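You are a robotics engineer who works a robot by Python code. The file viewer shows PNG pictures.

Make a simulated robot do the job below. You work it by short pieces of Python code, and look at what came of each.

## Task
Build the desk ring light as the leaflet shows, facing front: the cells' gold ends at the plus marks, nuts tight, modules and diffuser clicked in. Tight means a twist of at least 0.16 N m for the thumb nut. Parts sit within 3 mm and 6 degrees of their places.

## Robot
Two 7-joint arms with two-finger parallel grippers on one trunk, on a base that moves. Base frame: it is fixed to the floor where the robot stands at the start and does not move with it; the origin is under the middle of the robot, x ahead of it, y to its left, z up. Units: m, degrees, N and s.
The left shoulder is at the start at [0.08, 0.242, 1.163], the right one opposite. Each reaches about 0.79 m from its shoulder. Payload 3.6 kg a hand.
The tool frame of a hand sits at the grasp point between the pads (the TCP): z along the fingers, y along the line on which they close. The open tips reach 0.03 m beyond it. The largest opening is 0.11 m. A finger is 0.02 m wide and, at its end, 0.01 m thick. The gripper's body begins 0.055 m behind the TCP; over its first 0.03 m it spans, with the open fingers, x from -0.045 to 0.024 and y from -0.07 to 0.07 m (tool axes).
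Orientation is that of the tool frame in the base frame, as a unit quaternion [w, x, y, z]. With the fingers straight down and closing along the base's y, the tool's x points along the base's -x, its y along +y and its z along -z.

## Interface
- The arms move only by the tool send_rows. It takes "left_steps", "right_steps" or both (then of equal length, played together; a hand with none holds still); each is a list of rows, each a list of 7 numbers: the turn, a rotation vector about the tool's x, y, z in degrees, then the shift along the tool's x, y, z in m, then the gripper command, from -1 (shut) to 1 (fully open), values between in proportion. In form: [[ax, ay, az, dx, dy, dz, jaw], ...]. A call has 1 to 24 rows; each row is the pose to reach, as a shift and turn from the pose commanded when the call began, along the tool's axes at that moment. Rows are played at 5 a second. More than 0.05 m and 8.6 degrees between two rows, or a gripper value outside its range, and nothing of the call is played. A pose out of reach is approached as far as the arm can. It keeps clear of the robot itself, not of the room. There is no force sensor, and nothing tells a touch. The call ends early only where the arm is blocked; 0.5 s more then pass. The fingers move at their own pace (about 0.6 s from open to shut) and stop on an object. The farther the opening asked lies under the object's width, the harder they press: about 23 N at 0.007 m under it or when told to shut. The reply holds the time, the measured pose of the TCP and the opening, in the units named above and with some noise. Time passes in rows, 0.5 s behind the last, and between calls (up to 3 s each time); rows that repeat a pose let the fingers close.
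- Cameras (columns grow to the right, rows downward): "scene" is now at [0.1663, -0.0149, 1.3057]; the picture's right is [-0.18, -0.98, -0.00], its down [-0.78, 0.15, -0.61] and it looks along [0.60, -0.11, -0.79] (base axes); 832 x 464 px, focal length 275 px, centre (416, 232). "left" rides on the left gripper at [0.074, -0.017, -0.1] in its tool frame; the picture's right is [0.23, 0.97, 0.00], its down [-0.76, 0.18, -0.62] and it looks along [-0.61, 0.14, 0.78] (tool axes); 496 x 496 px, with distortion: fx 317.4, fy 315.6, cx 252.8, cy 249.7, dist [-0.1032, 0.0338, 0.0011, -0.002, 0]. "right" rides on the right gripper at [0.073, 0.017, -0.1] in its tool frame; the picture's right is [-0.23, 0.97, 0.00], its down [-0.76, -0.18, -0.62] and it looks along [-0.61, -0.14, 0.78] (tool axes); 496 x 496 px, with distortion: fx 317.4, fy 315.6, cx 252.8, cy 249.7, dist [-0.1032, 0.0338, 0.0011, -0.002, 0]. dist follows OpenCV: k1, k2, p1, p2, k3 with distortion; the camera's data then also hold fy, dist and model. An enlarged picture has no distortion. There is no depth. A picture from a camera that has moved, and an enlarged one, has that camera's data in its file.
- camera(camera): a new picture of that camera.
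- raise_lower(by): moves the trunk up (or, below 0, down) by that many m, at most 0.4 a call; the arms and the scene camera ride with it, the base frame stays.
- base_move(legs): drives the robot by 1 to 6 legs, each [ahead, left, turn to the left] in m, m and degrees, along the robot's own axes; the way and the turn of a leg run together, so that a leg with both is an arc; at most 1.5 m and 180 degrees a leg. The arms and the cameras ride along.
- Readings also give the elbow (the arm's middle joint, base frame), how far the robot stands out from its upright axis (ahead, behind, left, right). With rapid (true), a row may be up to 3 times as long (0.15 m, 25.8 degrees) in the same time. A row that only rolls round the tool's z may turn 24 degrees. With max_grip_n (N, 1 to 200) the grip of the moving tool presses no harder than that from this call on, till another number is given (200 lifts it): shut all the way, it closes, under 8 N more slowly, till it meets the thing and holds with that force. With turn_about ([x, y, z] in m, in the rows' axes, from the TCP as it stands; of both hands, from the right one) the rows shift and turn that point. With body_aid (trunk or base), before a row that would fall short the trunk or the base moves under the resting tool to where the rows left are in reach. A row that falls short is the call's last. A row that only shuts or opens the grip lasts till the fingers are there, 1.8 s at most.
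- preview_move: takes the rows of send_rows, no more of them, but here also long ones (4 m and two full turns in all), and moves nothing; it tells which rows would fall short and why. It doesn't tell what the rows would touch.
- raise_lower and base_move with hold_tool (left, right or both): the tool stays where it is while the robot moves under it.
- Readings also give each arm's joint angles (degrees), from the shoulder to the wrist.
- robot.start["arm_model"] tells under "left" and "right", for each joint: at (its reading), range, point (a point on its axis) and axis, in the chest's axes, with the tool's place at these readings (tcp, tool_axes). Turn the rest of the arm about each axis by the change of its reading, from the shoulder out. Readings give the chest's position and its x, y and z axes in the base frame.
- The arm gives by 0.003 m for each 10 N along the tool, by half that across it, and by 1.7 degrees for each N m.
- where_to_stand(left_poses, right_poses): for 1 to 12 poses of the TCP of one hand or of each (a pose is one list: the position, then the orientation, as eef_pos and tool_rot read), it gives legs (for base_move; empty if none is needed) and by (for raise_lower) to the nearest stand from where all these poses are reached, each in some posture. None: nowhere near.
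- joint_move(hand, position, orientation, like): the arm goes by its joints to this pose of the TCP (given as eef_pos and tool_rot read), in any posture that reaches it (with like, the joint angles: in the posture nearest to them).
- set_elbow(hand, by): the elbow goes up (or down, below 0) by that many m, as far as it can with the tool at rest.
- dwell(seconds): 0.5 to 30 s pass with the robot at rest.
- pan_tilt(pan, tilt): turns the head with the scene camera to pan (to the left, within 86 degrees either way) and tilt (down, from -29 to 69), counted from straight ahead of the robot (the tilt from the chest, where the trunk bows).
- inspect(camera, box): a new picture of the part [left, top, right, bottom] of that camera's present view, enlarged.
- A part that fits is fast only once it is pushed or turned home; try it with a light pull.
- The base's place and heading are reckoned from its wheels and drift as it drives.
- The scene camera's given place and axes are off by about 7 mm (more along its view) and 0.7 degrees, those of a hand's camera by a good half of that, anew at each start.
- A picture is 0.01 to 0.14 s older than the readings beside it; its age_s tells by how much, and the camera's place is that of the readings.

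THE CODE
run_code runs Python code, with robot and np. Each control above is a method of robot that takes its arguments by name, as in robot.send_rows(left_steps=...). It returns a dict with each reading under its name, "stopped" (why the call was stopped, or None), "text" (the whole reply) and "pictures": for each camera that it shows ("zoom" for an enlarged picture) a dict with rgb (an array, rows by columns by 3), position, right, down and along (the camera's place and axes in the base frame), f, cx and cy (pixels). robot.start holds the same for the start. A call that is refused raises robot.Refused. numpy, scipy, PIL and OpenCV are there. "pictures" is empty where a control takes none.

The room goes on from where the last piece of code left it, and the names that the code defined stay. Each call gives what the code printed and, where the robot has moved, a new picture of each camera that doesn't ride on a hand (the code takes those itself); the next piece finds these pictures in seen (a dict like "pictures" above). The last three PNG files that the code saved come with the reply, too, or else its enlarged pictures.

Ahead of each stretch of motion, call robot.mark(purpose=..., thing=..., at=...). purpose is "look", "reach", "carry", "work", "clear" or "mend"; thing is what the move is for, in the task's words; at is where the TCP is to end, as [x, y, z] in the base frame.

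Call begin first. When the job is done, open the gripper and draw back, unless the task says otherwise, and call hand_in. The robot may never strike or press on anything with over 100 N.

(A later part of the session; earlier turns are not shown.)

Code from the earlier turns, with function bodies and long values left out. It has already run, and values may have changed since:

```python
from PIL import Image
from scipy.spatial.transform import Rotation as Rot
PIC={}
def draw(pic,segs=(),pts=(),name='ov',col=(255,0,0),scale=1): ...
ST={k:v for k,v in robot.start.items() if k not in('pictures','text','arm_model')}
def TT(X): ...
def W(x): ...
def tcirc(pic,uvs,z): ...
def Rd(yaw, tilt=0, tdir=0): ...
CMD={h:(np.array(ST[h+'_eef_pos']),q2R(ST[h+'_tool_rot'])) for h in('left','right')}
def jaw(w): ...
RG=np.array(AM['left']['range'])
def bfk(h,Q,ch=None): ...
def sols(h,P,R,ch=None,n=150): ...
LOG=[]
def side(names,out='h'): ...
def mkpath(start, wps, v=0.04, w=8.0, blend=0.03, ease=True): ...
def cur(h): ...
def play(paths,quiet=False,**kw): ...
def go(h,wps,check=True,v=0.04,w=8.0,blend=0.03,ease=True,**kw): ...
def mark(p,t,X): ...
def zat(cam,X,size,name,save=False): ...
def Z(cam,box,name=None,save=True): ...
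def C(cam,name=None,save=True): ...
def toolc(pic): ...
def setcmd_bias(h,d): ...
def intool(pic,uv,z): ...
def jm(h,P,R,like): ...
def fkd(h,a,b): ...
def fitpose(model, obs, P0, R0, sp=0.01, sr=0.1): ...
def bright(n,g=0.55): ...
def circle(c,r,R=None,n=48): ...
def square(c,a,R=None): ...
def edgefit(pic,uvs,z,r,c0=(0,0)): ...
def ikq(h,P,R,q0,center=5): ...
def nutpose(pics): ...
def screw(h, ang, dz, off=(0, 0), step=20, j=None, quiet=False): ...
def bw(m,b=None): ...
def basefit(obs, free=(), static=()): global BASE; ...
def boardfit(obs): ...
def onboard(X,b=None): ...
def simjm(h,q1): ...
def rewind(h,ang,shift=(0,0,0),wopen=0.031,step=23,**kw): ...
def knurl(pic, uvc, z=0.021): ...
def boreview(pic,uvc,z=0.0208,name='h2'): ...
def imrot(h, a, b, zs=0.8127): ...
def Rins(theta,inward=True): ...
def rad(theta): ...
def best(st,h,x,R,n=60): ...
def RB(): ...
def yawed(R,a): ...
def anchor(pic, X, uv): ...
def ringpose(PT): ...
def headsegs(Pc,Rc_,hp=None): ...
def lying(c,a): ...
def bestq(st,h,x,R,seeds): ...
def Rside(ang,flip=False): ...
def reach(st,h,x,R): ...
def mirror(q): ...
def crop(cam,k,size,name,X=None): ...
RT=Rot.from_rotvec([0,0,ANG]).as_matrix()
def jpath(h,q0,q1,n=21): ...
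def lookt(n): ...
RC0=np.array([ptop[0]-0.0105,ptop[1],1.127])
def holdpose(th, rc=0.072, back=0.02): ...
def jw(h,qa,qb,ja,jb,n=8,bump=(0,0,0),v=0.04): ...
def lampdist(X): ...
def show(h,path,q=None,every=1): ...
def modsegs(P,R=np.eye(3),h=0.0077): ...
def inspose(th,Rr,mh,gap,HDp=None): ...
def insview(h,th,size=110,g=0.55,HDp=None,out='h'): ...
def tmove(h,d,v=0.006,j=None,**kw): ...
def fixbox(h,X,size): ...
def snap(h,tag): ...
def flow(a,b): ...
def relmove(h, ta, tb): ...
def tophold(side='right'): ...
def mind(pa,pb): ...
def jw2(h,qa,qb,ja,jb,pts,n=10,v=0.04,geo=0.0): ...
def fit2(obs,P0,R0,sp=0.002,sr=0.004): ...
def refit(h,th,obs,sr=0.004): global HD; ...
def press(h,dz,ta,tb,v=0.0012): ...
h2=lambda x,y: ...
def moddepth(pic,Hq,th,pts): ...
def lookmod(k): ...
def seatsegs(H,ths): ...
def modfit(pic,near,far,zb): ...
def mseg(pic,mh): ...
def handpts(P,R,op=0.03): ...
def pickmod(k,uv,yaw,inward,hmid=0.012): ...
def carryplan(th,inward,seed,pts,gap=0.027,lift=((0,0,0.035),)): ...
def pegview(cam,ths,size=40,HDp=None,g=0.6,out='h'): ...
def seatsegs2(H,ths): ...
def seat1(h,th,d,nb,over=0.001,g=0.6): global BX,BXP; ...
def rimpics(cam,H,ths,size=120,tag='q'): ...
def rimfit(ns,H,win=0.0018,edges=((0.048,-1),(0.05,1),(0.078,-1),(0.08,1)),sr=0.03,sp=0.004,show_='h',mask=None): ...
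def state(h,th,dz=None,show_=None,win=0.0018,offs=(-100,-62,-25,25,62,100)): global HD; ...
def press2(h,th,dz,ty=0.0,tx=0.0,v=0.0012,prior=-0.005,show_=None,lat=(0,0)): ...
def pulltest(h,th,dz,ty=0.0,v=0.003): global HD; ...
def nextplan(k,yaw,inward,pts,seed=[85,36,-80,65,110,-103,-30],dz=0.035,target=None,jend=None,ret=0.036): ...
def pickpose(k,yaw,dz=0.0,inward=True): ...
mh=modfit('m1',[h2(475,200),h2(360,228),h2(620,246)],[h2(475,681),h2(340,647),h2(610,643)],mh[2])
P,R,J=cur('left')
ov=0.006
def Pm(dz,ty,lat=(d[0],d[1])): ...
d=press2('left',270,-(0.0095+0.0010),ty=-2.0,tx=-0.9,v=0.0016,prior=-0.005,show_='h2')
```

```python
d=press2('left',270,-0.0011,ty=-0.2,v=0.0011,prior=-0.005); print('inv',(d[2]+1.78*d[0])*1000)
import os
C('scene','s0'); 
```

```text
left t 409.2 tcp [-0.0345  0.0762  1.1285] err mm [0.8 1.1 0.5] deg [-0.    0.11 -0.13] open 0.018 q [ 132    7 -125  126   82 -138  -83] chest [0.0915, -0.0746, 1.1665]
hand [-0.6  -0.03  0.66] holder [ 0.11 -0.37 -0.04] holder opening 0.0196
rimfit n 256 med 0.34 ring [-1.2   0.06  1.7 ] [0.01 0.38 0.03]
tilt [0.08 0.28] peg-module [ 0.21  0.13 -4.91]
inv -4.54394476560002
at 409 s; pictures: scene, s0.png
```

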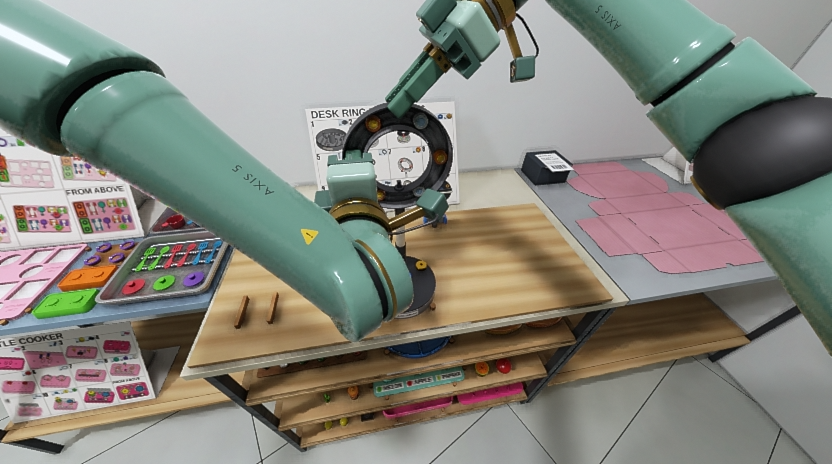

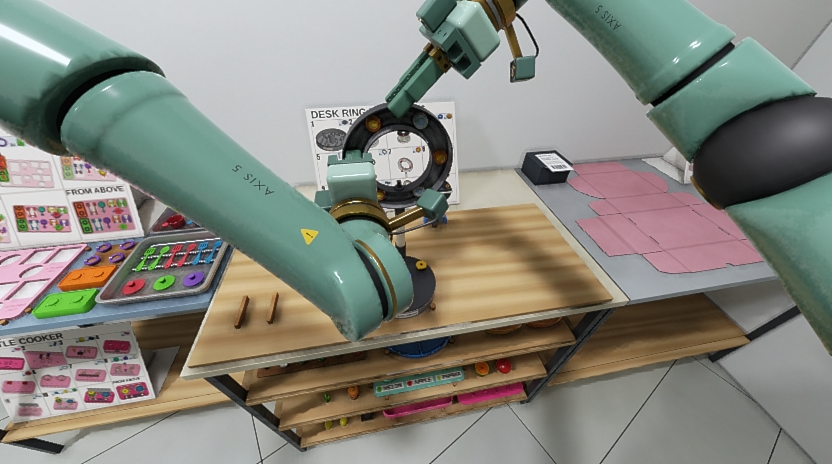

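```python
print([(k,p['cam'],round(p['R'].get('time',p['R'].get('t',0)) if isinstance(p['R'],dict) else 0)) for k,p in PIC.items()])
print(ST.keys())
Image.fromarray(PIC['dif1']['rgb']).resize((1664,928),Image.BICUBIC).save('h.png')
```

```text
[('L0', 'left', 0), ('R0', 'right', 0), ('S0', 'scene', 0), ('L1', 'left', 0), ('L2', 'left', 0), ('S1', 'scene', 0), ('R1', 'right', 0), ('R2', 'right', 0), ('S2', 'scene', 0), ('cov', 'scene', 0), ('clamp', 'scene', 0), ('basez', 'scene', 0), ('fingL', 'scene', 0), ('fingR', 'scene', 0), ('fingLL', 'left', 0), ('fa', 'left', 0), ('fb', 'left', 0), ('fc', 'right', 0), ('fd', 'right', 0), ('S3', 'scene', 0), ('L3', 'left', 0), ('S4', 'scene', 0), ('floor', 'scene', 0), ('sc0', 'scene', 0), ('l1', 'left', 253), ('r1', 'right', 253), ('S10', 'scene', 2), ('S11', 'scene', 2), ('L10', 'left', 2), ('L11', 'left', 2), ('L12', 'left', 2), ('R10', 'right', 2), ('S12', 'scene', 2), ('L13', 'left', 2), ('l2', 'left', 259), ('a1', 'left', 253), ('a2', 'left', 253), ('a3', 'right', 253), ('a4', 'left', 253), ('g1', 'left', 235), ('g1s', 'scene', 19), ('l3', 'left', 49), ('b1', 'scene', 253), ('b2', 'scene', 253), ('b3', 'scene', 253), ('b4', 'scene', 253), ('bs', 'scene', 12), ('c1', 'left', 259), ('c2', 'scene', 259), ('c3', 'left', 259), ('c4', 'scene', 259), ('c5', 'left', 265), ('c6', 'left', 266), ('d1', 'left', 24), ('S0@0.0', 'scene', 0), ('L0@0.0', 'left', 0), ('R0@0.0', 'right', 0), ('S1@0.0', 'scene', 0), ('L1@0.0', 'left', 0), ('L2@0.0', 'left', 0), ('S2@0.0', 'scene', 0), ('R1@0.0', 'right', 0), ('R2@0.0', 'right', 0), ('S3@0.0', 'scene', 0), ('L3@0.0', 'left', 0), ('S4@0.0', 'scene', 0), ('S10@2.3', 'scene', 2), ('S11@2.3', 'scene', 2), ('L10@2.3', 'left', 2), ('L11@2.3', 'left', 2), ('L12@2.3', 'left', 2), ('R10@2.3', 'right',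 2), ('S12@2.3', 'scene', 2), ('a1@4.9', 'left', 5), ('a2@4.9', 'left', 5), ('a3@4.9', 'left', 5), ('b1@12.3', 'left', 12), ('b2@12.3', 'left', 12), ('bs@12.3', 'scene', 12), ('fa@0.0', 'left', 0), ('fb@0.0', 'left', 0), ('fc@0.0', 'right', 0), ('fd@0.0', 'right', 0), ('fingL@0.0', 'scene', 0), ('a4@4.9', 'left', 5), ('b3@24.2', 'left', 24), ('b4@24.2', 'left', 24), ('g1@24.2', 'left', 24), ('r2', 'right', 259), ('wz', 'right', 32), ('wz@31.9', 'right', 32), ('rz1', 'right', 32), ('ws', 'scene', 32), ('ws@31.9', 'scene', 32), ('rz1@31.9', 'right', 32), ('wg', 'right', 34), ('wg2', 'right', 37), ('e1', 'right', 250), ('e2', 'right', 250), ('e3', 'right', 250), ('e4', 'right', 250), ('e5', 'left', 114), ('e6', 'left', 114), ('e1@37.2', 'right', 37), ('e2@37.2', 'right', 37), ('e3@37.2', 'right', 37), ('e4@37.2', 'right', 37), ('wg3', 'right', 38), ('k1', 'right', 43), ('k2', 'right', 43), ('k3', 'right', 43), ('k0', 'right', 43), ('k4', 'right', 42), ('k5', 'right', 43), ('k1@41.7', 'right', 42), ('k2@41.7', 'right', 42), ('k3@41.7', 'right', 42), ('k4@41.7', 'right', 42), ('k0@41.7', 'right', 42), ('k5@41.7', 'right', 42), ('k1@42.8', 'right', 43), ('k2@42.8', 'right', 43), ('k3@42.8', 'right', 43), ('m1', 'left', 397), ('m2', 'left', 275), ('m3', 'left', 275), ('m4', 'scene', 45), ('n0', 'right', 49), ('n1', 'left', 308), ('n2', 'right', 308), ('n0b', 'right', 49), ('n2b', 'scene', 49), ('n3', 'right', 49), ('n3b', 'right', 49), ('sF', 'left', 61), ('sL', 'right', 50), ('sR', 'left', 61), ('bl', 'left', 50), ('nz', 'left', 50), ('w1z', 'left', 50), ('w3z', 'left', 50), ('bl@50.2', 'left', 50), ('nz@50.2', 'left', 50), ('w1z@50.2', 'left', 50), ('w3z@50.2', 'left', 50), ('n1@50.2', 'right', 50), ('sF@50.2', 'right', 50), ('sL@50.2', 'right', 50), ('sR@50.2', 'right', 50),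 ('c5@50.2', 'scene', 50), ('sc2', 'scene', 50), ('g2', 'left', 238), ('g2@58.3', 'right', 58), ('clampR', 'right', 58), ('n2R', 'right', 58), ('clampS', 'scene', 58), ('n2R@58.3', 'right', 58), ('g3', 'left', 223), ('c7', 'left', 268), ('g2@70.3', 'right', 70), ('g3@70.3', 'left', 70), ('c5@70.3', 'scene', 70), ('e1@74.7', 'right', 75), ('e2@74.7', 'right', 75), ('e3@74.7', 'right', 75), ('c6_87', 'scene', 88), ('g4', 'left', 241), ('c8', 'left', 270), ('c9', 'scene', 165), ('ra', 'left', 214), ('rb', 'left', 215), ('g5', 'left', 225), ('g6', 'left', 213), ('g7', 'left', 214), ('t1', 'left', 223), ('t2', 'scene', 223), ('r3', 'right', 270), ('r0', 'right', 250), ('s0', 'scene', 409), ('lf1', 'scene', 250), ('lf2', 'scene', 250), ('lf3', 'scene', 250), ('s1', 'scene', 253), ('a5', 'left', 253), ('b5', 'scene', 253), ('b6', 'scene', 253), ('b7', 'scene', 253), ('b8', 'scene', 253), ('cl1', 'left', 259), ('cl2', 'scene', 259), ('r4', 'right', 275), ('l4', 'left', 275), ('hd', 'scene', 298), ('g330', 'scene', 394), ('tmp', 'left', 409), ('g30', 'scene', 394), ('g90', 'scene', 378), ('g150', 'scene', 394), ('g210', 'scene', 378), ('g270', 'left', 339), ('l5', 'left', 279), ('f0', 'left', 409), ('f1', 'left', 403), ('f2', 'right', 403), ('k30a', 'left', 306), ('k150a', 'left', 324), ('k30b', 'left', 308), ('k150b', 'left', 325), ('k30c', 'left', 308), ('k150c', 'left', 326), ('k30d', 'left', 310), ('k150d', 'left', 327), ('r5', 'right', 299), ('k270a', 'left', 324), ('k270b', 'left', 325), ('k270c', 'left', 326), ('k270d', 'left', 327), ('v330', 'scene', 314), ('v90', 'scene', 314), ('hb', 'scene', 346), ('v210', 'scene', 333), ('v150', 'scene', 333), ('k90a', 'left', 342), ('k210a', 'left', 342), ('k90b', 'left', 344), ('k210b', 'left', 344), ('k90c', 'left', 346), ('k210c',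 'left', 346), ('q45', 'left', 346), ('q85', 'left', 346), ('q125', 'left', 373), ('q175', 'left', 373), ('q210', 'scene', 394), ('q240', 'left', 346), ('q50', 'left', 373), ('q88', 'left', 373), ('q212', 'left', 373), ('q30', 'scene', 394), ('q90', 'scene', 394), ('q150', 'scene', 394), ('q270', 'scene', 394), ('q330', 'scene', 394), ('q-70', 'left', 390), ('q-32', 'left', 390), ('q5', 'left', 390), ('q55', 'left', 390), ('q92', 'left', 390), ('q130', 'left', 390), ('dif1', 'scene', 394), ('q170', 'left', 409), ('q208', 'left', 409), ('q245', 'left', 409), ('q295', 'left', 409), ('q332', 'left', 409)]
dict_keys(['stopped', 't', 'left_eef_pos', 'left_tool_rot', 'left_opening', 'left_joint angles', 'left_elbow', 'right_eef_pos', 'right_tool_rot', 'right_opening', 'right_joint angles', 'right_elbow', 'trunk travel left (down, up)', 'robot x, y, heading', 'stands out', 'chest position', 'chest axes', 'head pan, tilt', "left joints allow a turn about the tool's z of", "right joints allow a turn about the tool's z of"])
at 409 s; pictures: h.png
```

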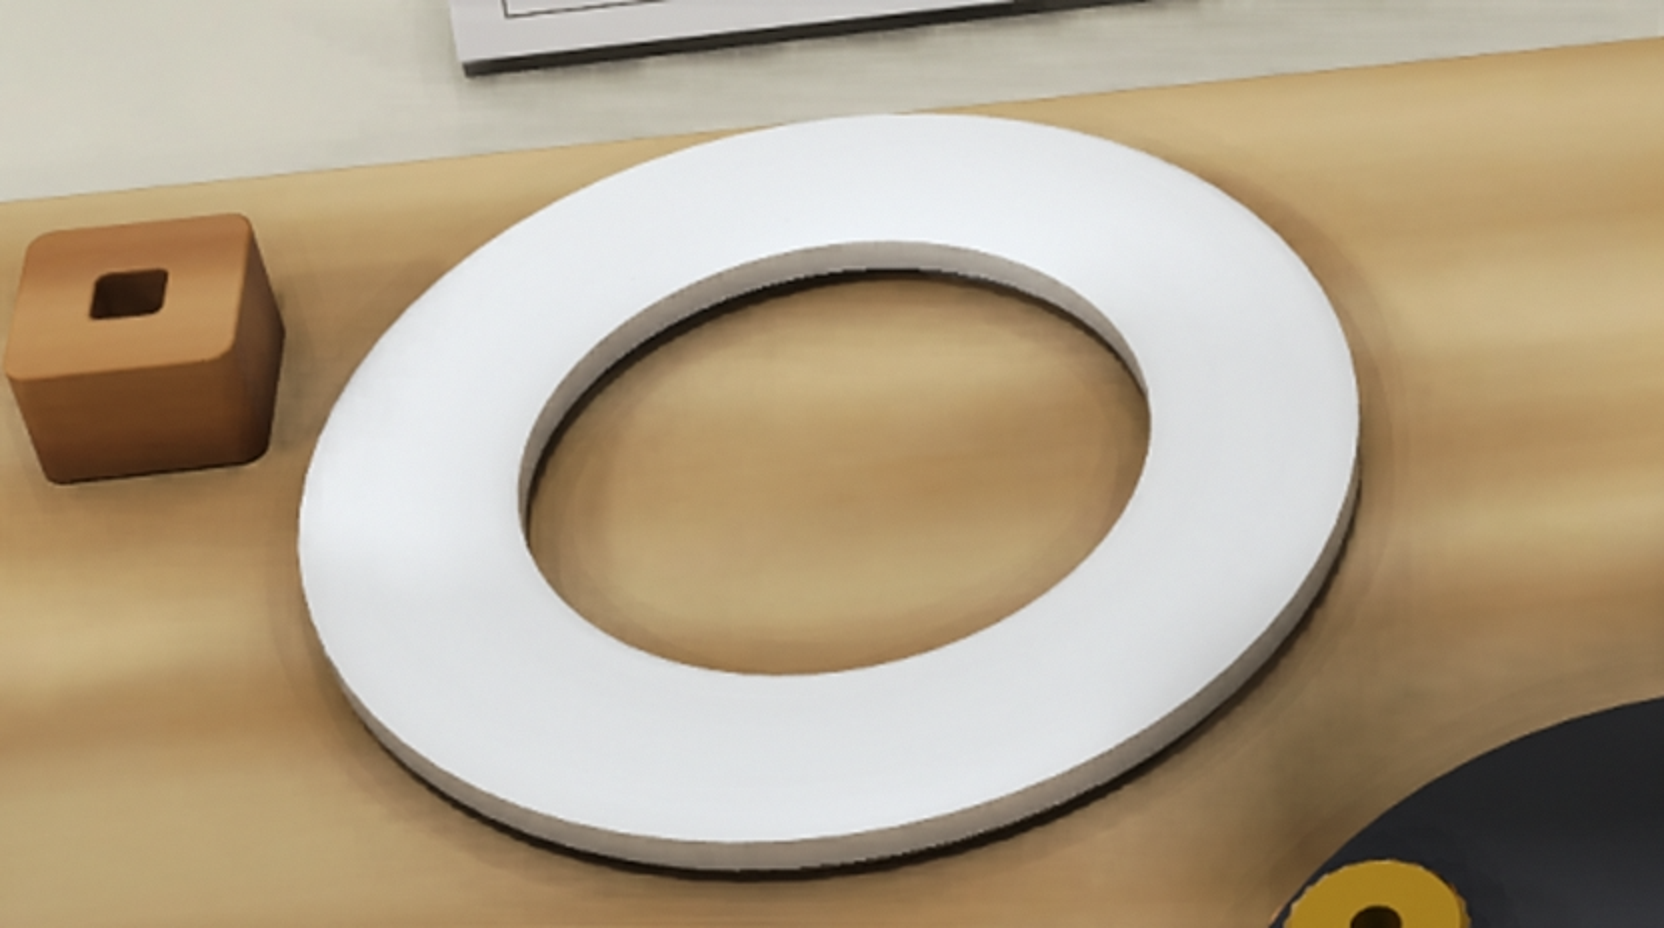

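```python
Image.fromarray(np.vstack([PIC[k]['rgb'] for k in('lf1','lf2','lf3')])).save('h.png')
C('left','l0'); C('right','r0'); side(['l0','r0'],'h2')
```

```text
at 409 s; pictures: l0.png, r0.png, h2.png
```

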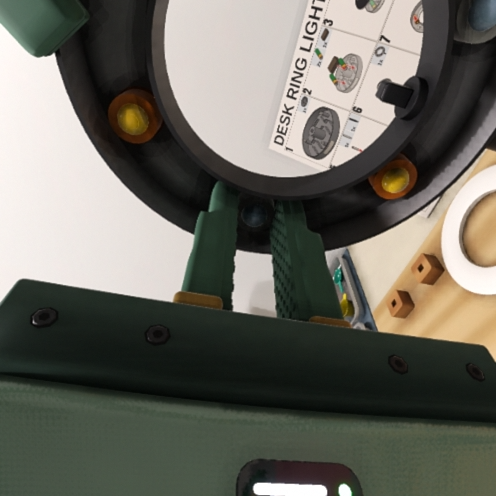

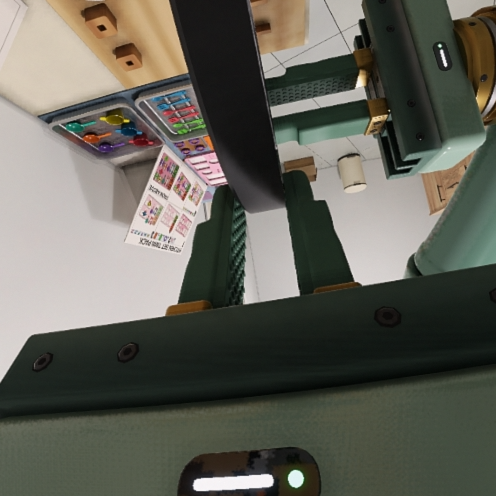

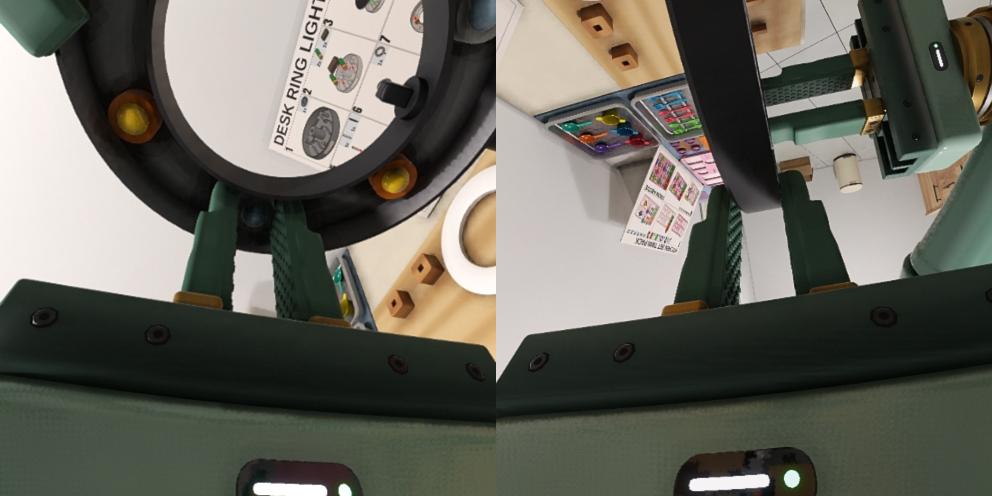

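```python
Image.fromarray(np.vstack([PIC[k]['rgb'] for k in('lf1','lf2','lf3')])).save('h.png')
Image.fromarray(np.vstack([np.hstack([PIC[k]['rgb'] for k in ks]) for ks in(('b1','b2'),('b3','b4'))])).save('h2.png')
Image.fromarray(np.vstack([np.hstack([PIC[k]['rgb'] for k in ks]) for ks in(('b5','b6'),('b7','b8'))])).save('h3.png')
print(sorted(os.listdir('.'))[-150:])
```

```text
['.link', '.mark', '.new', '.shown', 'L0.png', 'L1.png', 'L2.png', 'L3.png', 'R0.png', 'R1.png', 'R2.png', 'S0.png', 'S1.png', 'S10.png', 'S11.png', 'S12.png', 'S2.png', 'S3.png', 'S4.png', 'a.png', 'b.png', 'basez.png', 'bs.png', 'c5.png', 'c6.png', 'c7.png', 'c8.png', 'clamp.png', 'cov.png', 'dif1.png', 'fa.png', 'fb.png', 'fc.png', 'fd.png', 'fingL.png', 'fingLL.png', 'fingR.png', 'floor.png', 'h.png', 'h1.png', 'h2.png', 'h3.png', 'hb.png', 'hd.png', 'l0.png', 'l1.png', 'l2.png', 'l3.png', 'l4.png', 'l5.png', 'l6.png', 'leaf.png', 'lf1.png', 'lf2.png', 'lf3.png', 'm4.png', 'now.json', 'ov1.png', 'ov2.png', 'ov3.png', 'p1.png', 'p2.png', 'p3.png', 'p4.png', 'p5.png', 'pics', 'printed.txt', 'r0.png', 's0.png', 's1.png']
at 409 s; pictures: h.png, h2.png, h3.png
```

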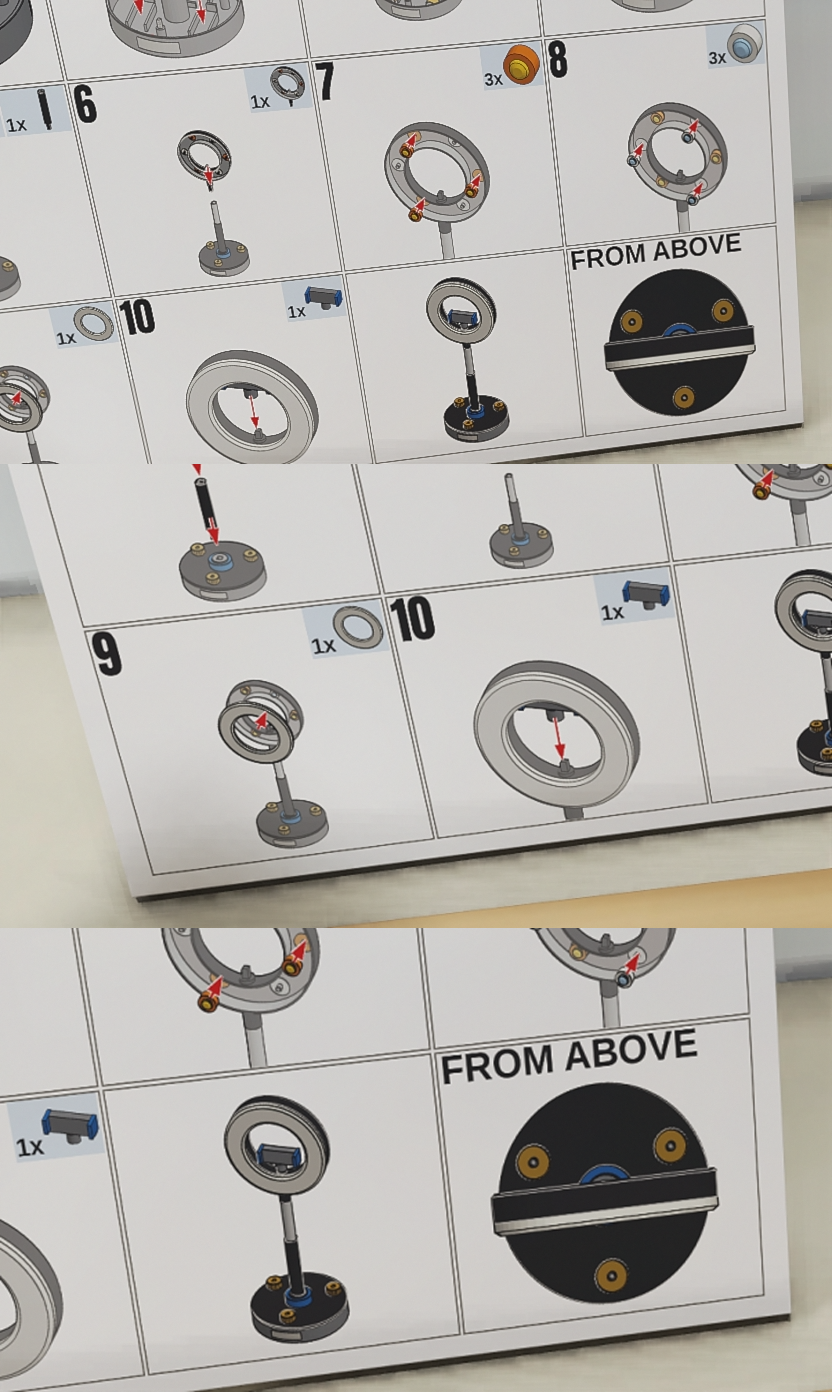

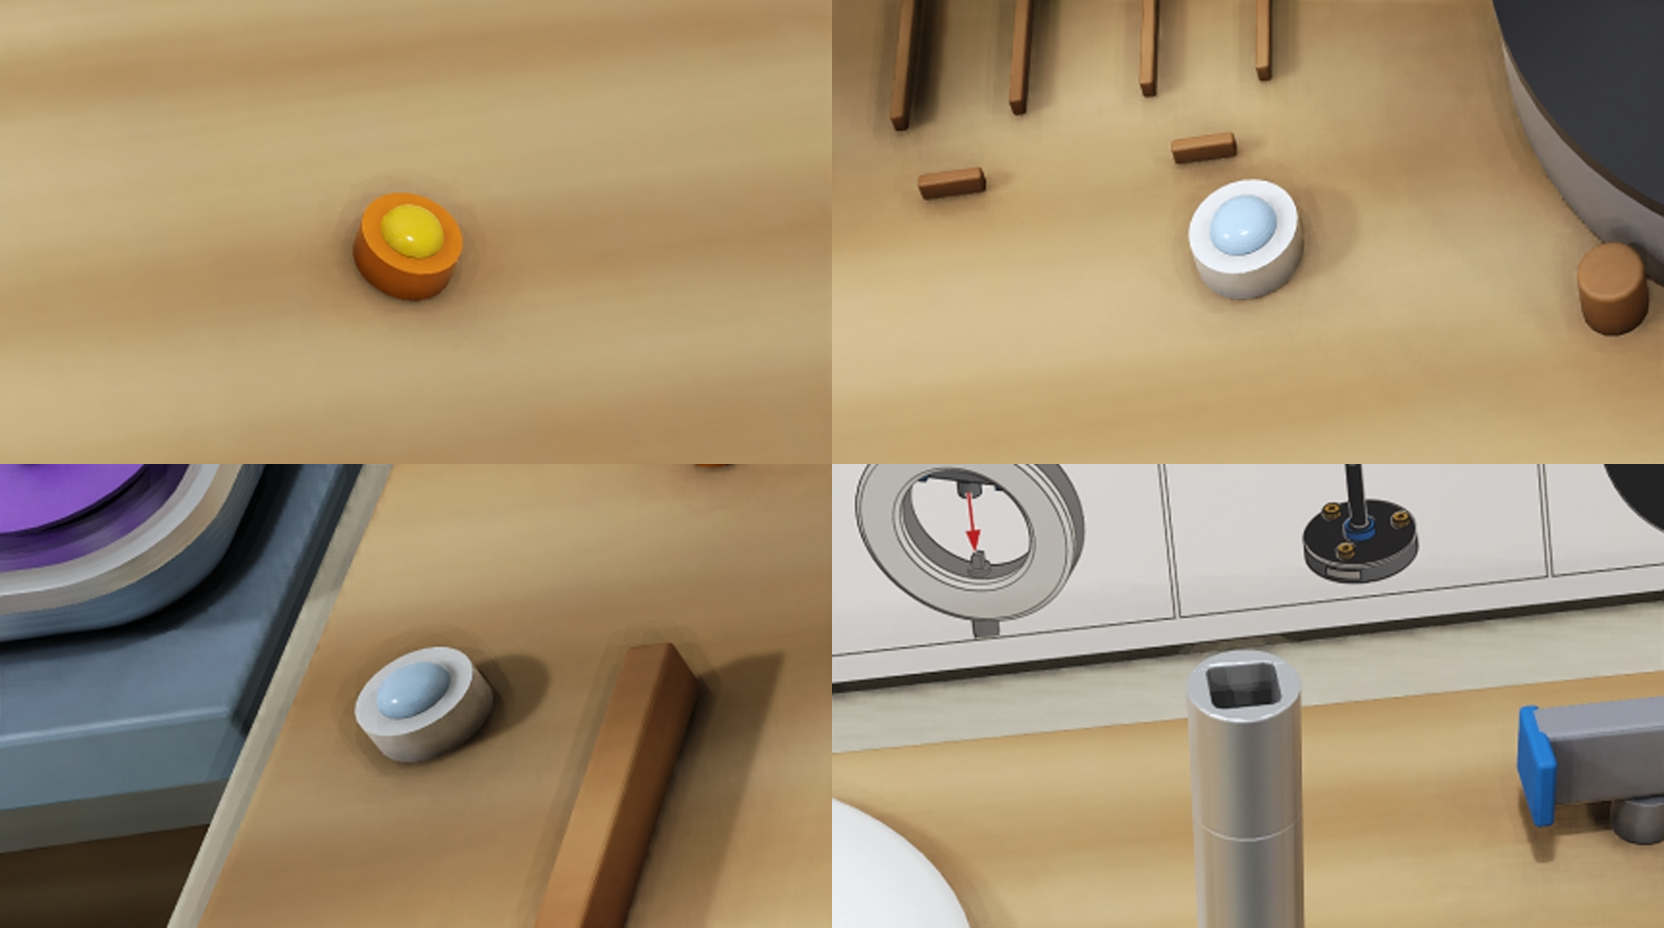

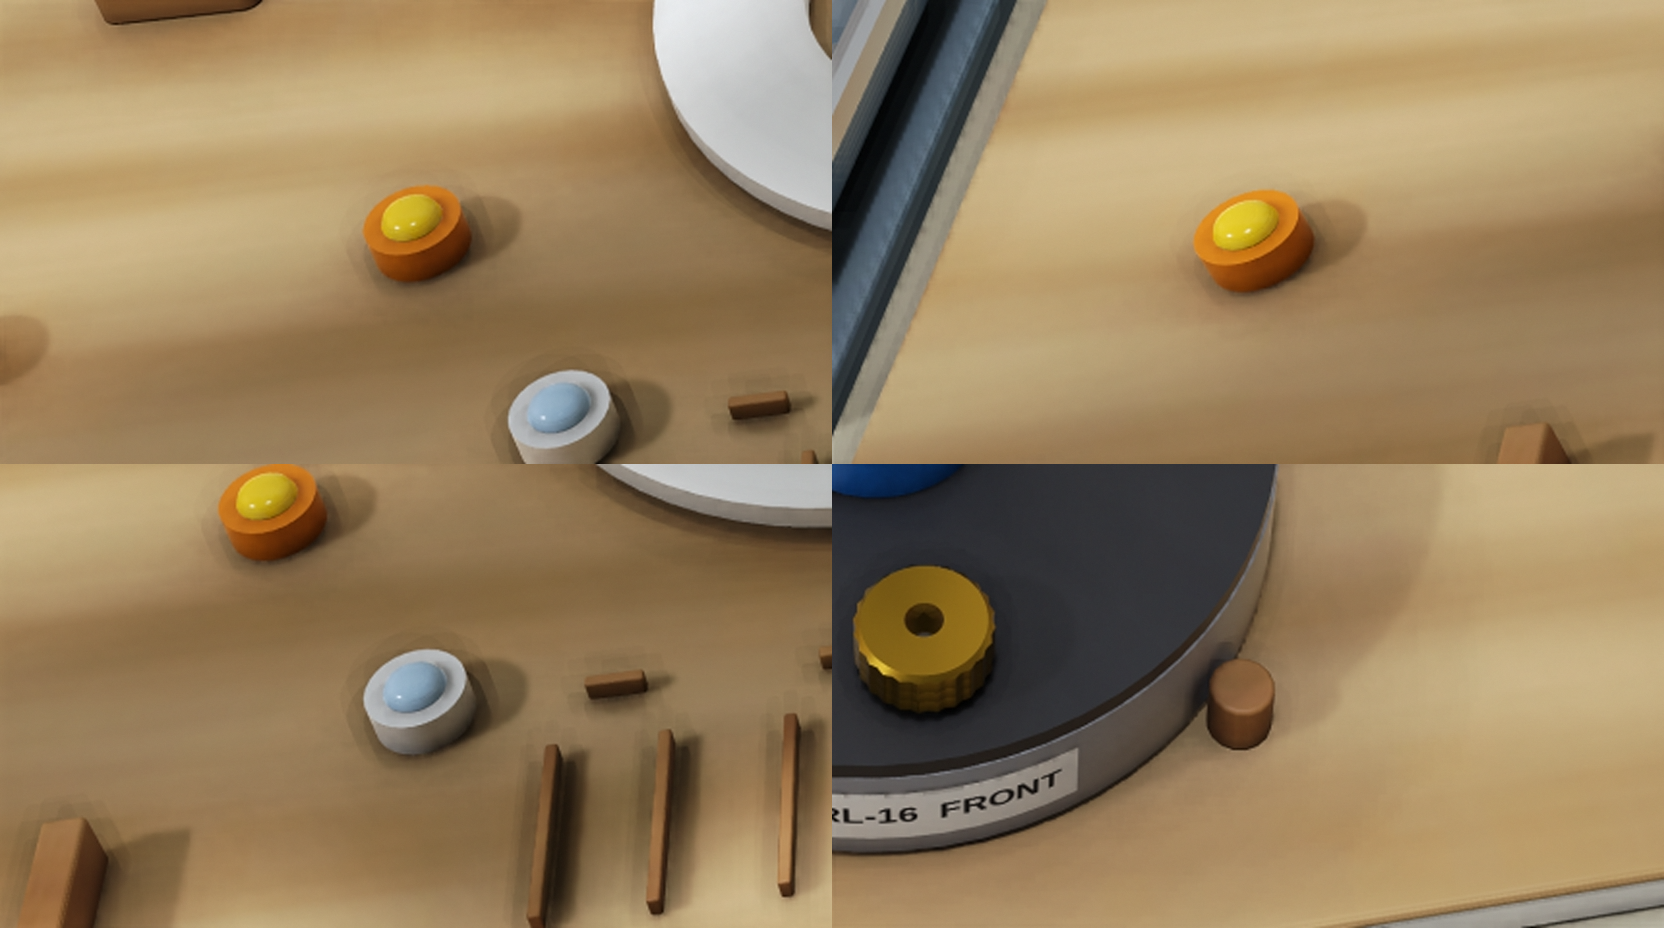

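```python
outer=[h2(299,540),h2(900,114),h2(1358,410),h2(740,841),h2(1200,712),h2(420,752),h2(600,183),h2(1200,185)]
inner=[h2(518,495),h2(890,240),h2(1151,420),h2(780,675),h2(1000,631),h2(600,631),h2(700,283)]
for z in(0.819,0.821,0.823): print(z,tcirc('dif1',outer,z),tcirc('dif1',inner,z))
Z('left',[396,150,496,250],'dl1',False); Z('left',[396,210,496,310],'dl2',False)
side(['dl1','dl2'])
```

```text
0.819 (array([0.1628, 0.1371]), np.float64(0.0809), array([ 0.2,  0.8, -0.9, -0.9,  2.2, -0.6,  0.5, -1.2])) (array([0.1632, 0.1372]), np.float64(0.0486), array([ 0.1,  0.5, -0.7, -0.6,  1. , -0. , -0.2]))
0.821 (array([0.1606, 0.1368]), np.float64(0.0805), array([ 0.2,  0.7, -0.9, -0.9,  2.2, -0.6,  0.5, -1.2])) (array([0.1611, 0.1369]), np.float64(0.0484), array([ 0.1,  0.5, -0.7, -0.6,  1. , -0. , -0.2]))
0.823 (array([0.1585, 0.1365]), np.float64(0.0802), array([ 0.2,  0.7, -0.9, -0.9,  2.2, -0.6,  0.5, -1.2])) (array([0.1589, 0.1366]), np.float64(0.0482), array([ 0.1,  0.5, -0.7, -0.6,  1. , -0. , -0.2]))
at 409 s; pictures: h.png
```

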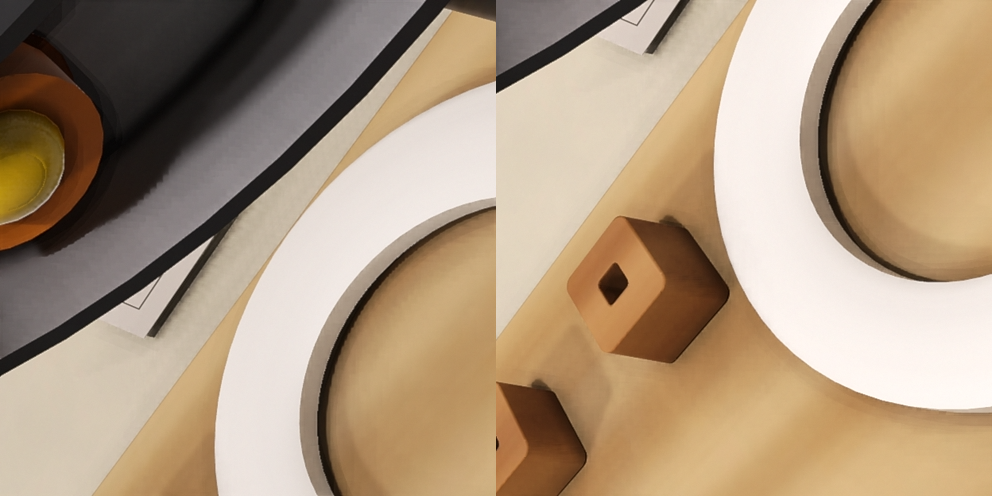

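```python
DC=np.array([0.1606,0.1368,0.821])
def dpick(yaw,dz=0.0):
    R=Rd(yaw); P=W(DC)-R[:,1]*0.0645; P[2]=0.821-0.004+0.03+dz; return P,R
for yaw in(-90,-107,-120,-135):
    P,R=dpick(yaw); print(yaw,TT(P).round(3),[(q.round().astype(int).tolist(),round(m)) for q,m,e in sols('left',P,R)][:3])
Rm=Rins(270,False); Pm_=W(RC0+[-0.031,0,-0.0645])
print([(q.round().astype(int).tolist(),round(m),TT(e).round(2).tolist()) for q,m,e in sols('left',Pm_,Rm)])
print(RG)
```

```text
-90 [0.096 0.137 0.847] [([86, 14, -88, 47, 110, -96, -17], 37), ([89, 14, -96, 47, -119, 92, 107], 37), ([69, 5, -38, 47, 76, -120, -16], 28)]
-107 [0.099 0.156 0.847] [([86, 16, -89, 48, 111, -95, -36], 39), ([89, 16, -95, 48, -120, 92, 89], 39), ([68, 7, -35, 48, 75, -122, -34], 30)]
-120 [0.105 0.169 0.847] [([88, 17, -93, 47, 114, -93, -51], 40), ([88, 17, -93, 47, -121, 93, 73], 40), ([70, 10, -43, 47, 81, -118, -48], 33)]
-135 [0.115 0.182 0.847] [([87, 17, -91, 43, 113, -94, -70], 40), ([88, 17, -93, 43, -121, 93, 54], 40), ([71, 10, -41, 43, 79, -116, -68], 33)]
[([60, 6, -75, 114, 7, -130, 24], 29, [-0.19, 0.28, 0.97]), ([52, 4, -68, 114, 92, 121, 109], 27, [-0.22, 0.27, 0.94]), ([120, -6, -126, 114, 87, -147, 106], 17, [-0.15, 0.21, 1.25]), ([110, 0, -118, 114, 126, 159, 144], 5, [-0.13, 0.24, 1.21])]
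[[ -66.  170.]
 [ -23.  147.]
 [-147.  147.]
 [   2.  144.]
 [-164.  164.]
 [-164.  164.]
 [-172.  172.]]
at 409 s; pictures: none, as the robot has not moved
```

```python
pl=nextplan(None,None,None,[np.array(p) for p in [(-0.08,0.145,1.09),(-0.035,0.205,1.03),(0.04,0.20,0.965)]],seed=[86,16,-89,48,111,-95,-36],target=dpick(-107,0.022),jend=jaw(0.046))
def armdist(h,path):
    q=np.array(ST[h+'_joint angles']); out=[]
    for P,R,j in path:
        q,ok=ikq(h,P,R,q,center=0); p,r,ax,pt=bfk(h,q[None]); e,w=pt[0,3],pt[0,5]
        out.append(int(1000*(lampdist(e+np.linspace(0,1,15)[:,None]*(w-e))-0.055)))
    return out
print(armdist('left',pl))
```

```text
[ 135.    2. -125.  131.   96. -147.  -70.] [  90.   18.  -89.   53.  115. -101.  -31.] True
0 [-0.035  0.075  1.128] z [ 1.    0.01 -0.  ] op 21.5 lamp 0 low 1.058 [ 132    7 -126  126   82 -138  -83] 
4 [-0.075  0.089  1.121] z [ 1.    0.07 -0.06] op 22.8 lamp 26 low 1.05 [ 137    1 -126  132  101 -143  -62] 
8 [-0.079  0.144  1.09 ] z [ 0.91  0.27 -0.32] op 27.5 lamp 62 low 1.029 [ 138    9 -124  134  109 -133  -45] 
12 [-0.051  0.193  1.047] z [ 0.71  0.36 -0.6 ] op 32.2 lamp 26 low 1.009 [ 130   24 -122  128  106 -121  -41] 
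16 [0.001 0.21  1.   ] z [ 0.46  0.34 -0.82] op 36.7 lamp 33 low 0.964 [ 120   32 -117  111  106 -108  -42] 
20 [0.053 0.192 0.95 ] z [ 0.21  0.21 -0.96] op 41.1 lamp 10 low 0.918 [ 110   28 -112   86  114  -97  -41] 
24 [0.094 0.16  0.896] z [ 0.02  0.03 -1.  ] op 45.5 lamp 59 low 0.865 [  99   19 -107   57  125  -90  -36] 
26 [0.099 0.156 0.869] z [ 0. -0. -1.] op 46.0 lamp 71 low 0.839 [  96   17 -107   51  124  -88  -38] 
27 every row is in reach
[65, 67, 67, 68, 86, 105, 107, 98, 91, 91, 88, 87, 77, 79, 93, 98, 87, 81, 84, 90, 93, 100, 110, 123, 137, 150, 158]
[141, 146, 155, 168, 174, 177, 177, 176, 171, 163, 152, 137, 117, 97, 75, 53, 33, 15, 4, 2, 4, 12, 25, 40, 52, 58, 60]
at 409 s; pictures: scene
```

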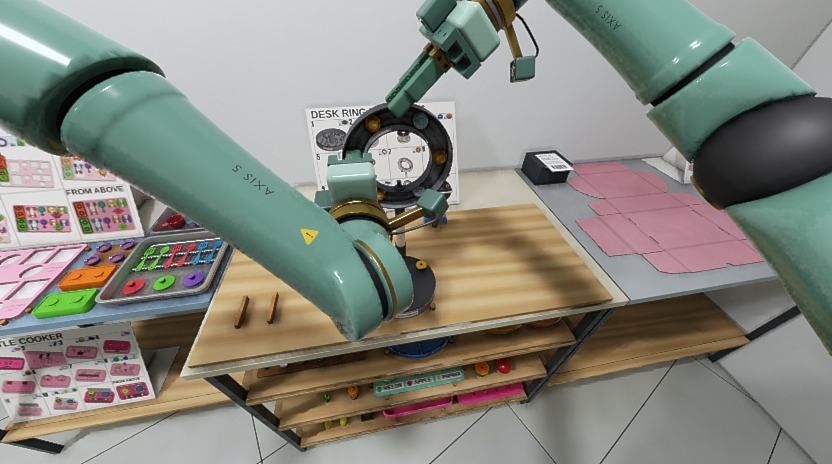

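```python
pl=nextplan(None,None,None,[np.array(p) for p in [(-0.08,0.16,1.085),(-0.03,0.25,1.01),(0.05,0.245,0.935)]],seed=[86,16,-89,48,111,-95,-36],target=dpick(-115,0.022),jend=jaw(0.046))
print(armdist('left',pl))
print([round(1000*lampdist(handpts(P,R,(j+1)*0.055))) for P,R,j in pl])
for P,R,j in pl[::3]: print((RT.T@R)[:,0].round(2),(RT.T@R)[:,1].round(2))
```

```text
[ 135.    2. -125.  131.   96. -147.  -70.] [  90.   19.  -88.   53.  114. -101.  -40.] True
0 [-0.035  0.075  1.128] z [ 1.    0.01 -0.  ] op 21.5 lamp 0 low 1.058 [ 132    7 -126  126   82 -138  -83] 
4 [-0.076  0.092  1.12 ] z [ 1.    0.07 -0.06] op 22.8 lamp 26 low 1.049 [ 137    2 -126  132  101 -143  -62] 
8 [-0.078  0.164  1.082] z [ 0.9   0.28 -0.34] op 27.8 lamp 81 low 1.023 [ 137   12 -126  136  107 -133  -45] 
12 [-0.042  0.236  1.025] z [ 0.69  0.37 -0.62] op 32.6 lamp 42 low 0.987 [ 127   33 -124  131   99 -120  -46] 
16 [0.018 0.258 0.964] z [ 0.42  0.33 -0.85] op 37.3 lamp 59 low 0.927 [ 115   40 -117  110   99 -103  -52] 
20 [0.07  0.222 0.917] z [ 0.16  0.18 -0.97] op 42.0 lamp 49 low 0.885 [ 106   31 -111   81  112  -92  -51] 
24 [0.102 0.164 0.881] z [ 0.  0. -1.] op 46.0 lamp 75 low 0.851 [  97   18 -107   52  125  -89  -46] 
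25 [0.102 0.164 0.869] z [ 0. -0. -1.] op 46.0 lamp 78 low 0.839 [  96   17 -107   51  125  -88  -47] 
26 every row is in reach
[65, 67, 67, 69, 89, 111, 107, 100, 98, 107, 111, 109, 113, 130, 144, 139, 136, 138, 140, 140, 140, 142, 144, 148, 156, 164]
[141, 146, 155, 168, 174, 178, 178, 177, 172, 164, 150, 135, 117, 101, 83, 69, 56, 50, 47, 46, 47, 52, 58, 63, 66, 68]
[0, 0, 5, 22, 26, 32, 47, 63, 81, 83, 64, 44, 42, 49, 64, 70, 59, 53, 48, 48, 49, 55, 62, 68, 75, 78]
[ 0.01 -1.    0.  ] [ 0. -0. -1.]
[ 0.01 -1.    0.01] [-0.   -0.01 -1.  ]
[ 0.24 -0.92  0.3 ] [-0.12 -0.34 -0.93]
[ 0.5 -0.7  0.5] [-0.13 -0.64 -0.76]
[ 0.72 -0.38  0.58] [-0.02 -0.85 -0.53]
[0.85 0.01 0.52] [ 0.19 -0.94 -0.29]
[0.84 0.4  0.37] [ 0.47 -0.88 -0.11]
[0.67 0.72 0.17] [ 0.73 -0.68 -0.01]
[0.42 0.91 0.  ] [ 0.91 -0.42 -0.  ]
at 409 s; pictures: scene
```

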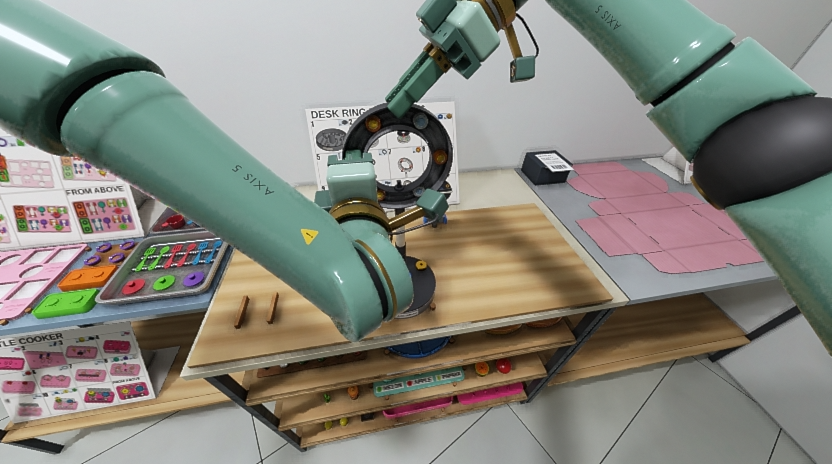

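```python
dh=np.array([0,0.0645,0.031])  # centre of the flange's back in the tool frame
def difpts(P,R): return P+(dh+np.array([[r*np.cos(a),r*np.sin(a),z] for a in np.arange(36)*np.pi/18 for r in(0.048,0.08) for z in(-0.005,0.003)]))@R.T
def difcarry(start,q0,pts,end,qb=None,geo=1.0):
    P,R,_=start; L=[(P+[0,0,0.025],R,-1.0,0.015)]
    qa,_=ikq('left',L[0][0],R,q0,0); qb,ok=ikq('left',end[0],end[1],qb if qb is not None else [60,6,-75,114,7,-130,24],0); print(qa.round(),qb.round(),ok)
    p=mkpath(start,L+jw2('left',qa,qb,-1,-1,[np.array(x) for x in pts],geo=geo),v=0.035,w=7,blend=0.012,ease=True)
    show('left',p,q=np.array(q0,float),every=2)
    print('dif-lamp',[round(1000*lampdist(difpts(P,R))) for P,R,j in p]); print('dif low',[round(difpts(P,R)[:,2].min(),3) for P,R,j in p][::3])
    Hr=handpts(CMD['right'][0],CMD['right'][1],0.065); print('dif-right',[round(1000*np.linalg.norm(difpts(P,R)[:,None]-Hr[None],axis=2).min()) for P,R,j in p])
    return p
end=(W(RC0+[-0.031-0.03,0,-0.0645-0.025]),Rm)
P,R=dpick(-115)
p=difcarry((P,R,-1.0),[96,17,-107,51,125,-88,-47],[(0.05,0.225,0.92),(-0.04,0.215,0.97),(-0.09,0.12,1.015)],end)
p=difcarry((P,R,-1.0),[96,17,-107,51,125,-88,-47],[(0.05,0.225,0.92),(-0.04,0.215,0.97),(-0.09,0.12,1.015)],end,qb=[120,-6,-126,114,87,-147,106],geo=0)
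```

```text
[  96.   18. -107.   51.  125.  -88.  -46.] [  55.    6.  -78.  116.    3. -134.   27.] True
0 [0.102 0.164 0.855] z [ 0.  0. -1.] op 0.0 lamp 81 low 0.825 [  94   17 -107   49  124  -86  -48] 
2 [0.089 0.186 0.887] z [ 0.12 -0.03 -0.99] op 0.0 lamp 70 low 0.856 [ 101   28 -110   71  115  -79  -38] 
4 [0.056 0.22  0.915] z [ 0.34 -0.06 -0.94] op 0.0 lamp 86 low 0.883 [ 108   42 -115   98   94  -70  -19] 
6 [0.006 0.23  0.945] z [ 0.55 -0.08 -0.83] op 0.0 lamp 99 low 0.913 [ 113   51 -118  121   73  -74    6] 
8 [-0.046  0.208  0.974] z [ 0.73 -0.09 -0.68] op 0.0 lamp 84 low 0.946 [ 113   50 -119  138   61  -93   35] 
10 [-0.08   0.154  1.002] z [ 0.87 -0.08 -0.49] op 0.0 lamp 86 low 0.965 [ 110   33 -117  142   67 -124   67] 
12 [-0.091  0.09   1.023] z [ 0.96 -0.05 -0.28] op 0.0 lamp 60 low 0.969 [ 108   14 -117  135   87 -155  100] 
14 [-0.081  0.027  1.035] z [ 1.   -0.01 -0.05] op 0.0 lamp 34 low 0.968 [ 115   -6 -126  120  102 -164  123] 
15 [-0.078  0.013  1.037] z [ 1. -0. -0.] op 0.0 lamp 31 low 0.968 [ 116  -10 -127  116  103 -164  125] 
dif-lamp [53, 54, 61, 70, 80, 90, 98, 104, 68, 31, 0, 0, 1, 12, 22, 27]
dif low [np.float64(0.821), np.float64(0.864), np.float64(0.907), np.float64(0.956), np.float64(0.998), np.float64(1.022)]
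dif-right [377, 361, 345, 327, 306, 282, 253, 223, 191, 159, 128, 94, 61, 35, 17, 12]
[  96.   18. -107.   51.  125.  -88.  -46.] [ 120.  -12. -130.  116.  100. -155.  122.] True
0 [0.102 0.164 0.855] z [ 0.  0. -1.] op 0.0 lamp 81 low 0.825 [  94   17 -107   49  124  -86  -48] 
2 [0.089 0.187 0.887] z [ 0.02  0.12 -0.99] op 0.0 lamp 62 low 0.856 [ 101   21 -112   60  124  -91  -36] 
4 [0.059 0.219 0.913] z [ 0.1   0.31 -0.94] op 0.0 lamp 25 low 0.882 [ 109   24 -120   78  119  -96  -16] 
6 [0.019 0.23  0.937] z [ 0.25  0.45 -0.86] op 0.0 lamp 3 low 0.905 [ 118   25 -128   96  114  -99    7] 
8 [-0.022  0.223  0.96 ] z [ 0.41  0.52 -0.75] op 0.0 lamp 37 low 0.928 [ 126   19 -134  110  111 -102   31] 
10 [-0.055  0.198  0.981] z [ 0.58  0.53 -0.62] op 0.0 lamp 45 low 0.951 [ 131    8 -137  119  111 -106   54] 
12 [-0.078  0.161  0.999] z [ 0.73  0.49 -0.48] op 0.0 lamp 48 low 0.952 [ 136   -5 -137  123  112 -108   72] 
14 [-0.088  0.12   1.014] z [ 0.85  0.4  -0.34] op 0.0 lamp 74 low 0.955 [ 139  -16 -137  122  112 -111   87] 
16 [-0.09   0.08   1.025] z [ 0.94  0.28 -0.2 ] op 0.0 lamp 55 low 0.959 [ 138  -21 -136  120  109 -118  100] 
18 [-0.084  0.041  1.033] z [ 0.99  0.12 -0.08] op 0.0 lamp 37 low 0.963 [ 134  -22 -136  118  103 -129  112] 
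20 [-0.078  0.013  1.037] z [ 1. -0. -0.] op 0.0 lamp 31 low 0.968 [ 131  -22 -137  116   96 -134  117] 
dif-lamp [53, 54, 63, 74, 84, 91, 94, 96, 97, 99, 101, 81, 46, 14, 0, 0, 3, 10, 16, 23, 27]
dif low [np.float64(0.821), np.float64(0.848), np.float64(0.877), np.float64(0.918), np.float64(0.96), np.float64(0.993), np.float64(1.015)]
dif-right [377, 362, 360, 359, 358, 353, 340, 318, 290, 259, 225, 191, 158, 129, 105, 83, 59, 38, 23, 16, 12]
at 409 s; pictures: none, as the robot has not moved
```

```python
mark('clear','white module',pl[3][0]); play({'left':pl[:4]},quiet=True)
THING='diffuser'; mark('reach',THING,dpick(-115)[0]); play({'left':pl[4:]})
FIT=[90,330,210,150,30,270]
C('left','l0',False)
Pt,Rt=toolc('l0'); S=circle(W(DC),0.08,n=96)+circle(W(DC),0.048,n=96)
draw('l0',S,name='h',scale=2)
```

```text
left t 415.4 tcp [0.1007 0.1649 0.8693] err mm [-1.4  0.9  0.3] deg [ 0.   -0.    0.04] open 0.0459 q [  96   18 -106   52  124  -88  -46] chest [0.0927, -0.075, 1.1668]
at 415 s; pictures: scene, h.png
```

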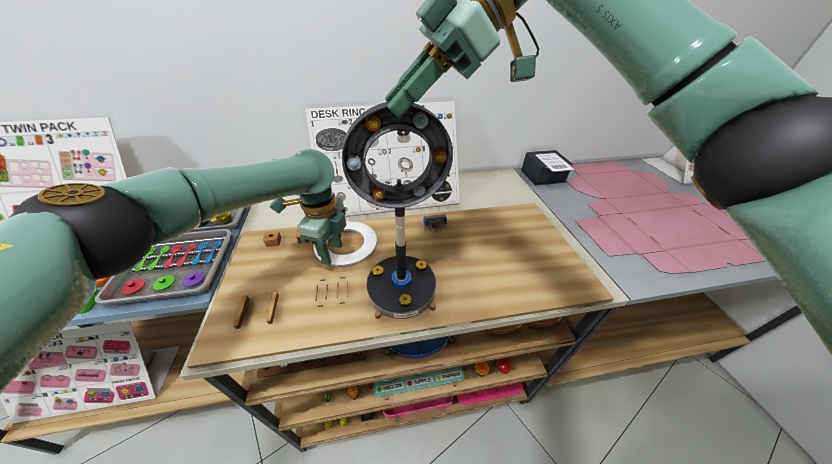

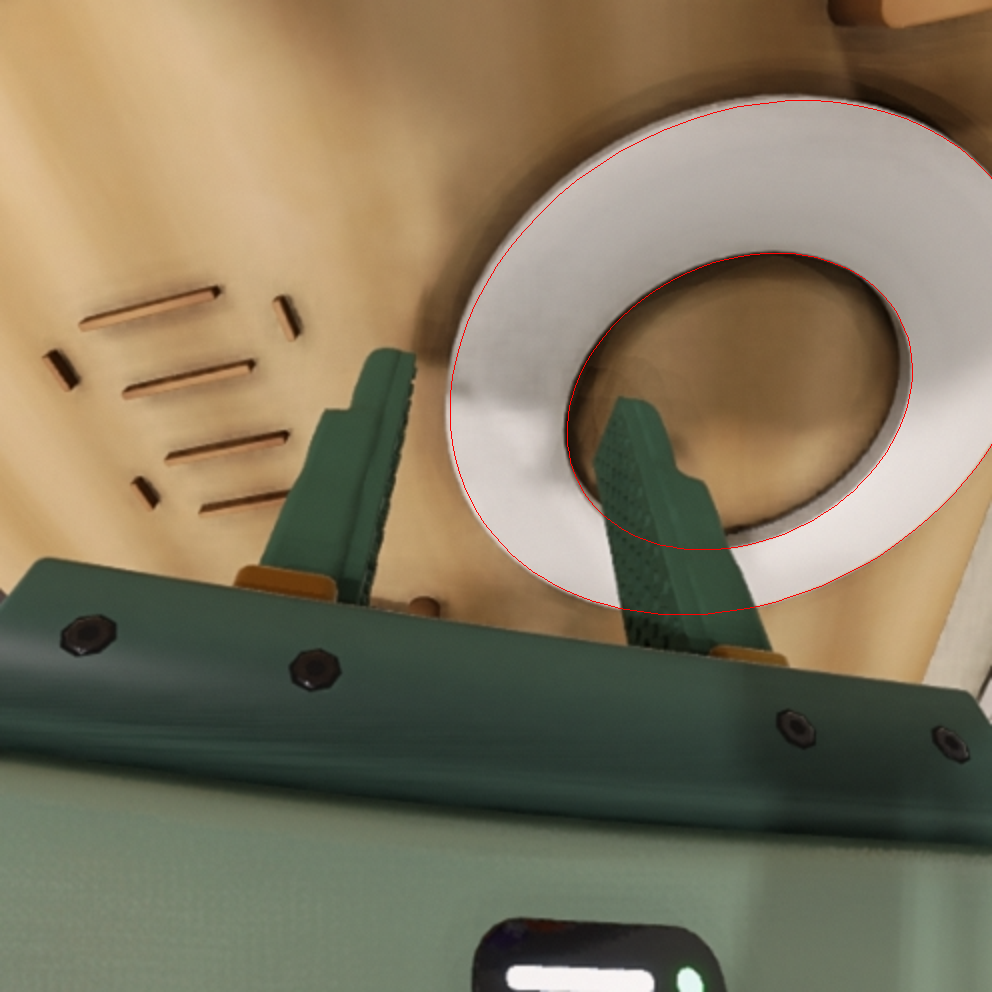

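```python
H0=(W(RC0+[-0.0005,-0.0004,0.001]),RT.copy())
ns=rimpics('scene',H0,[30,90,150,210,270,330],size=42); HD=rimfit(ns,H0,win=0.002,show_=None)
ims=[]
for n in('q270','q90','q210','q150'):
    PIC['tmp']=dict(PIC[n]); PIC['tmp']['rgb']=bright(n,0.6); ims.append(np.array(draw('tmp',seatsegs2(HD,FIT),name=None)))
Image.fromarray(np.vstack([np.hstack(ims[:2]),np.hstack(ims[2:])])).save('h2.png')
ims=[]
for k,(a,r) in enumerate([(180,0.064),(135,0.064),(90,0.07),(0,0.055),(-45,0.055),(-135,0.064)]):
    # a: angle in the tool's xy-plane, 0 = +y (far side), 90 = +x (camera side)
    X=W(DC)+Rt@np.array([r*np.sin(np.radians(a)),r*np.cos(np.radians(a)),0]); zat('left',X,110,f'd{k}'); ims.append(np.array(draw(f'd{k}',S,name=None)))
Image.fromarray(np.vstack([np.hstack(ims[:3]),np.hstack(ims[3:])])).save('h.png')
```

```text
rimfit n 757 med 0.64 ring [-1.59 -0.19  1.27] [0.   0.11 0.03]
at 415 s; pictures: h2.png, h.png
```

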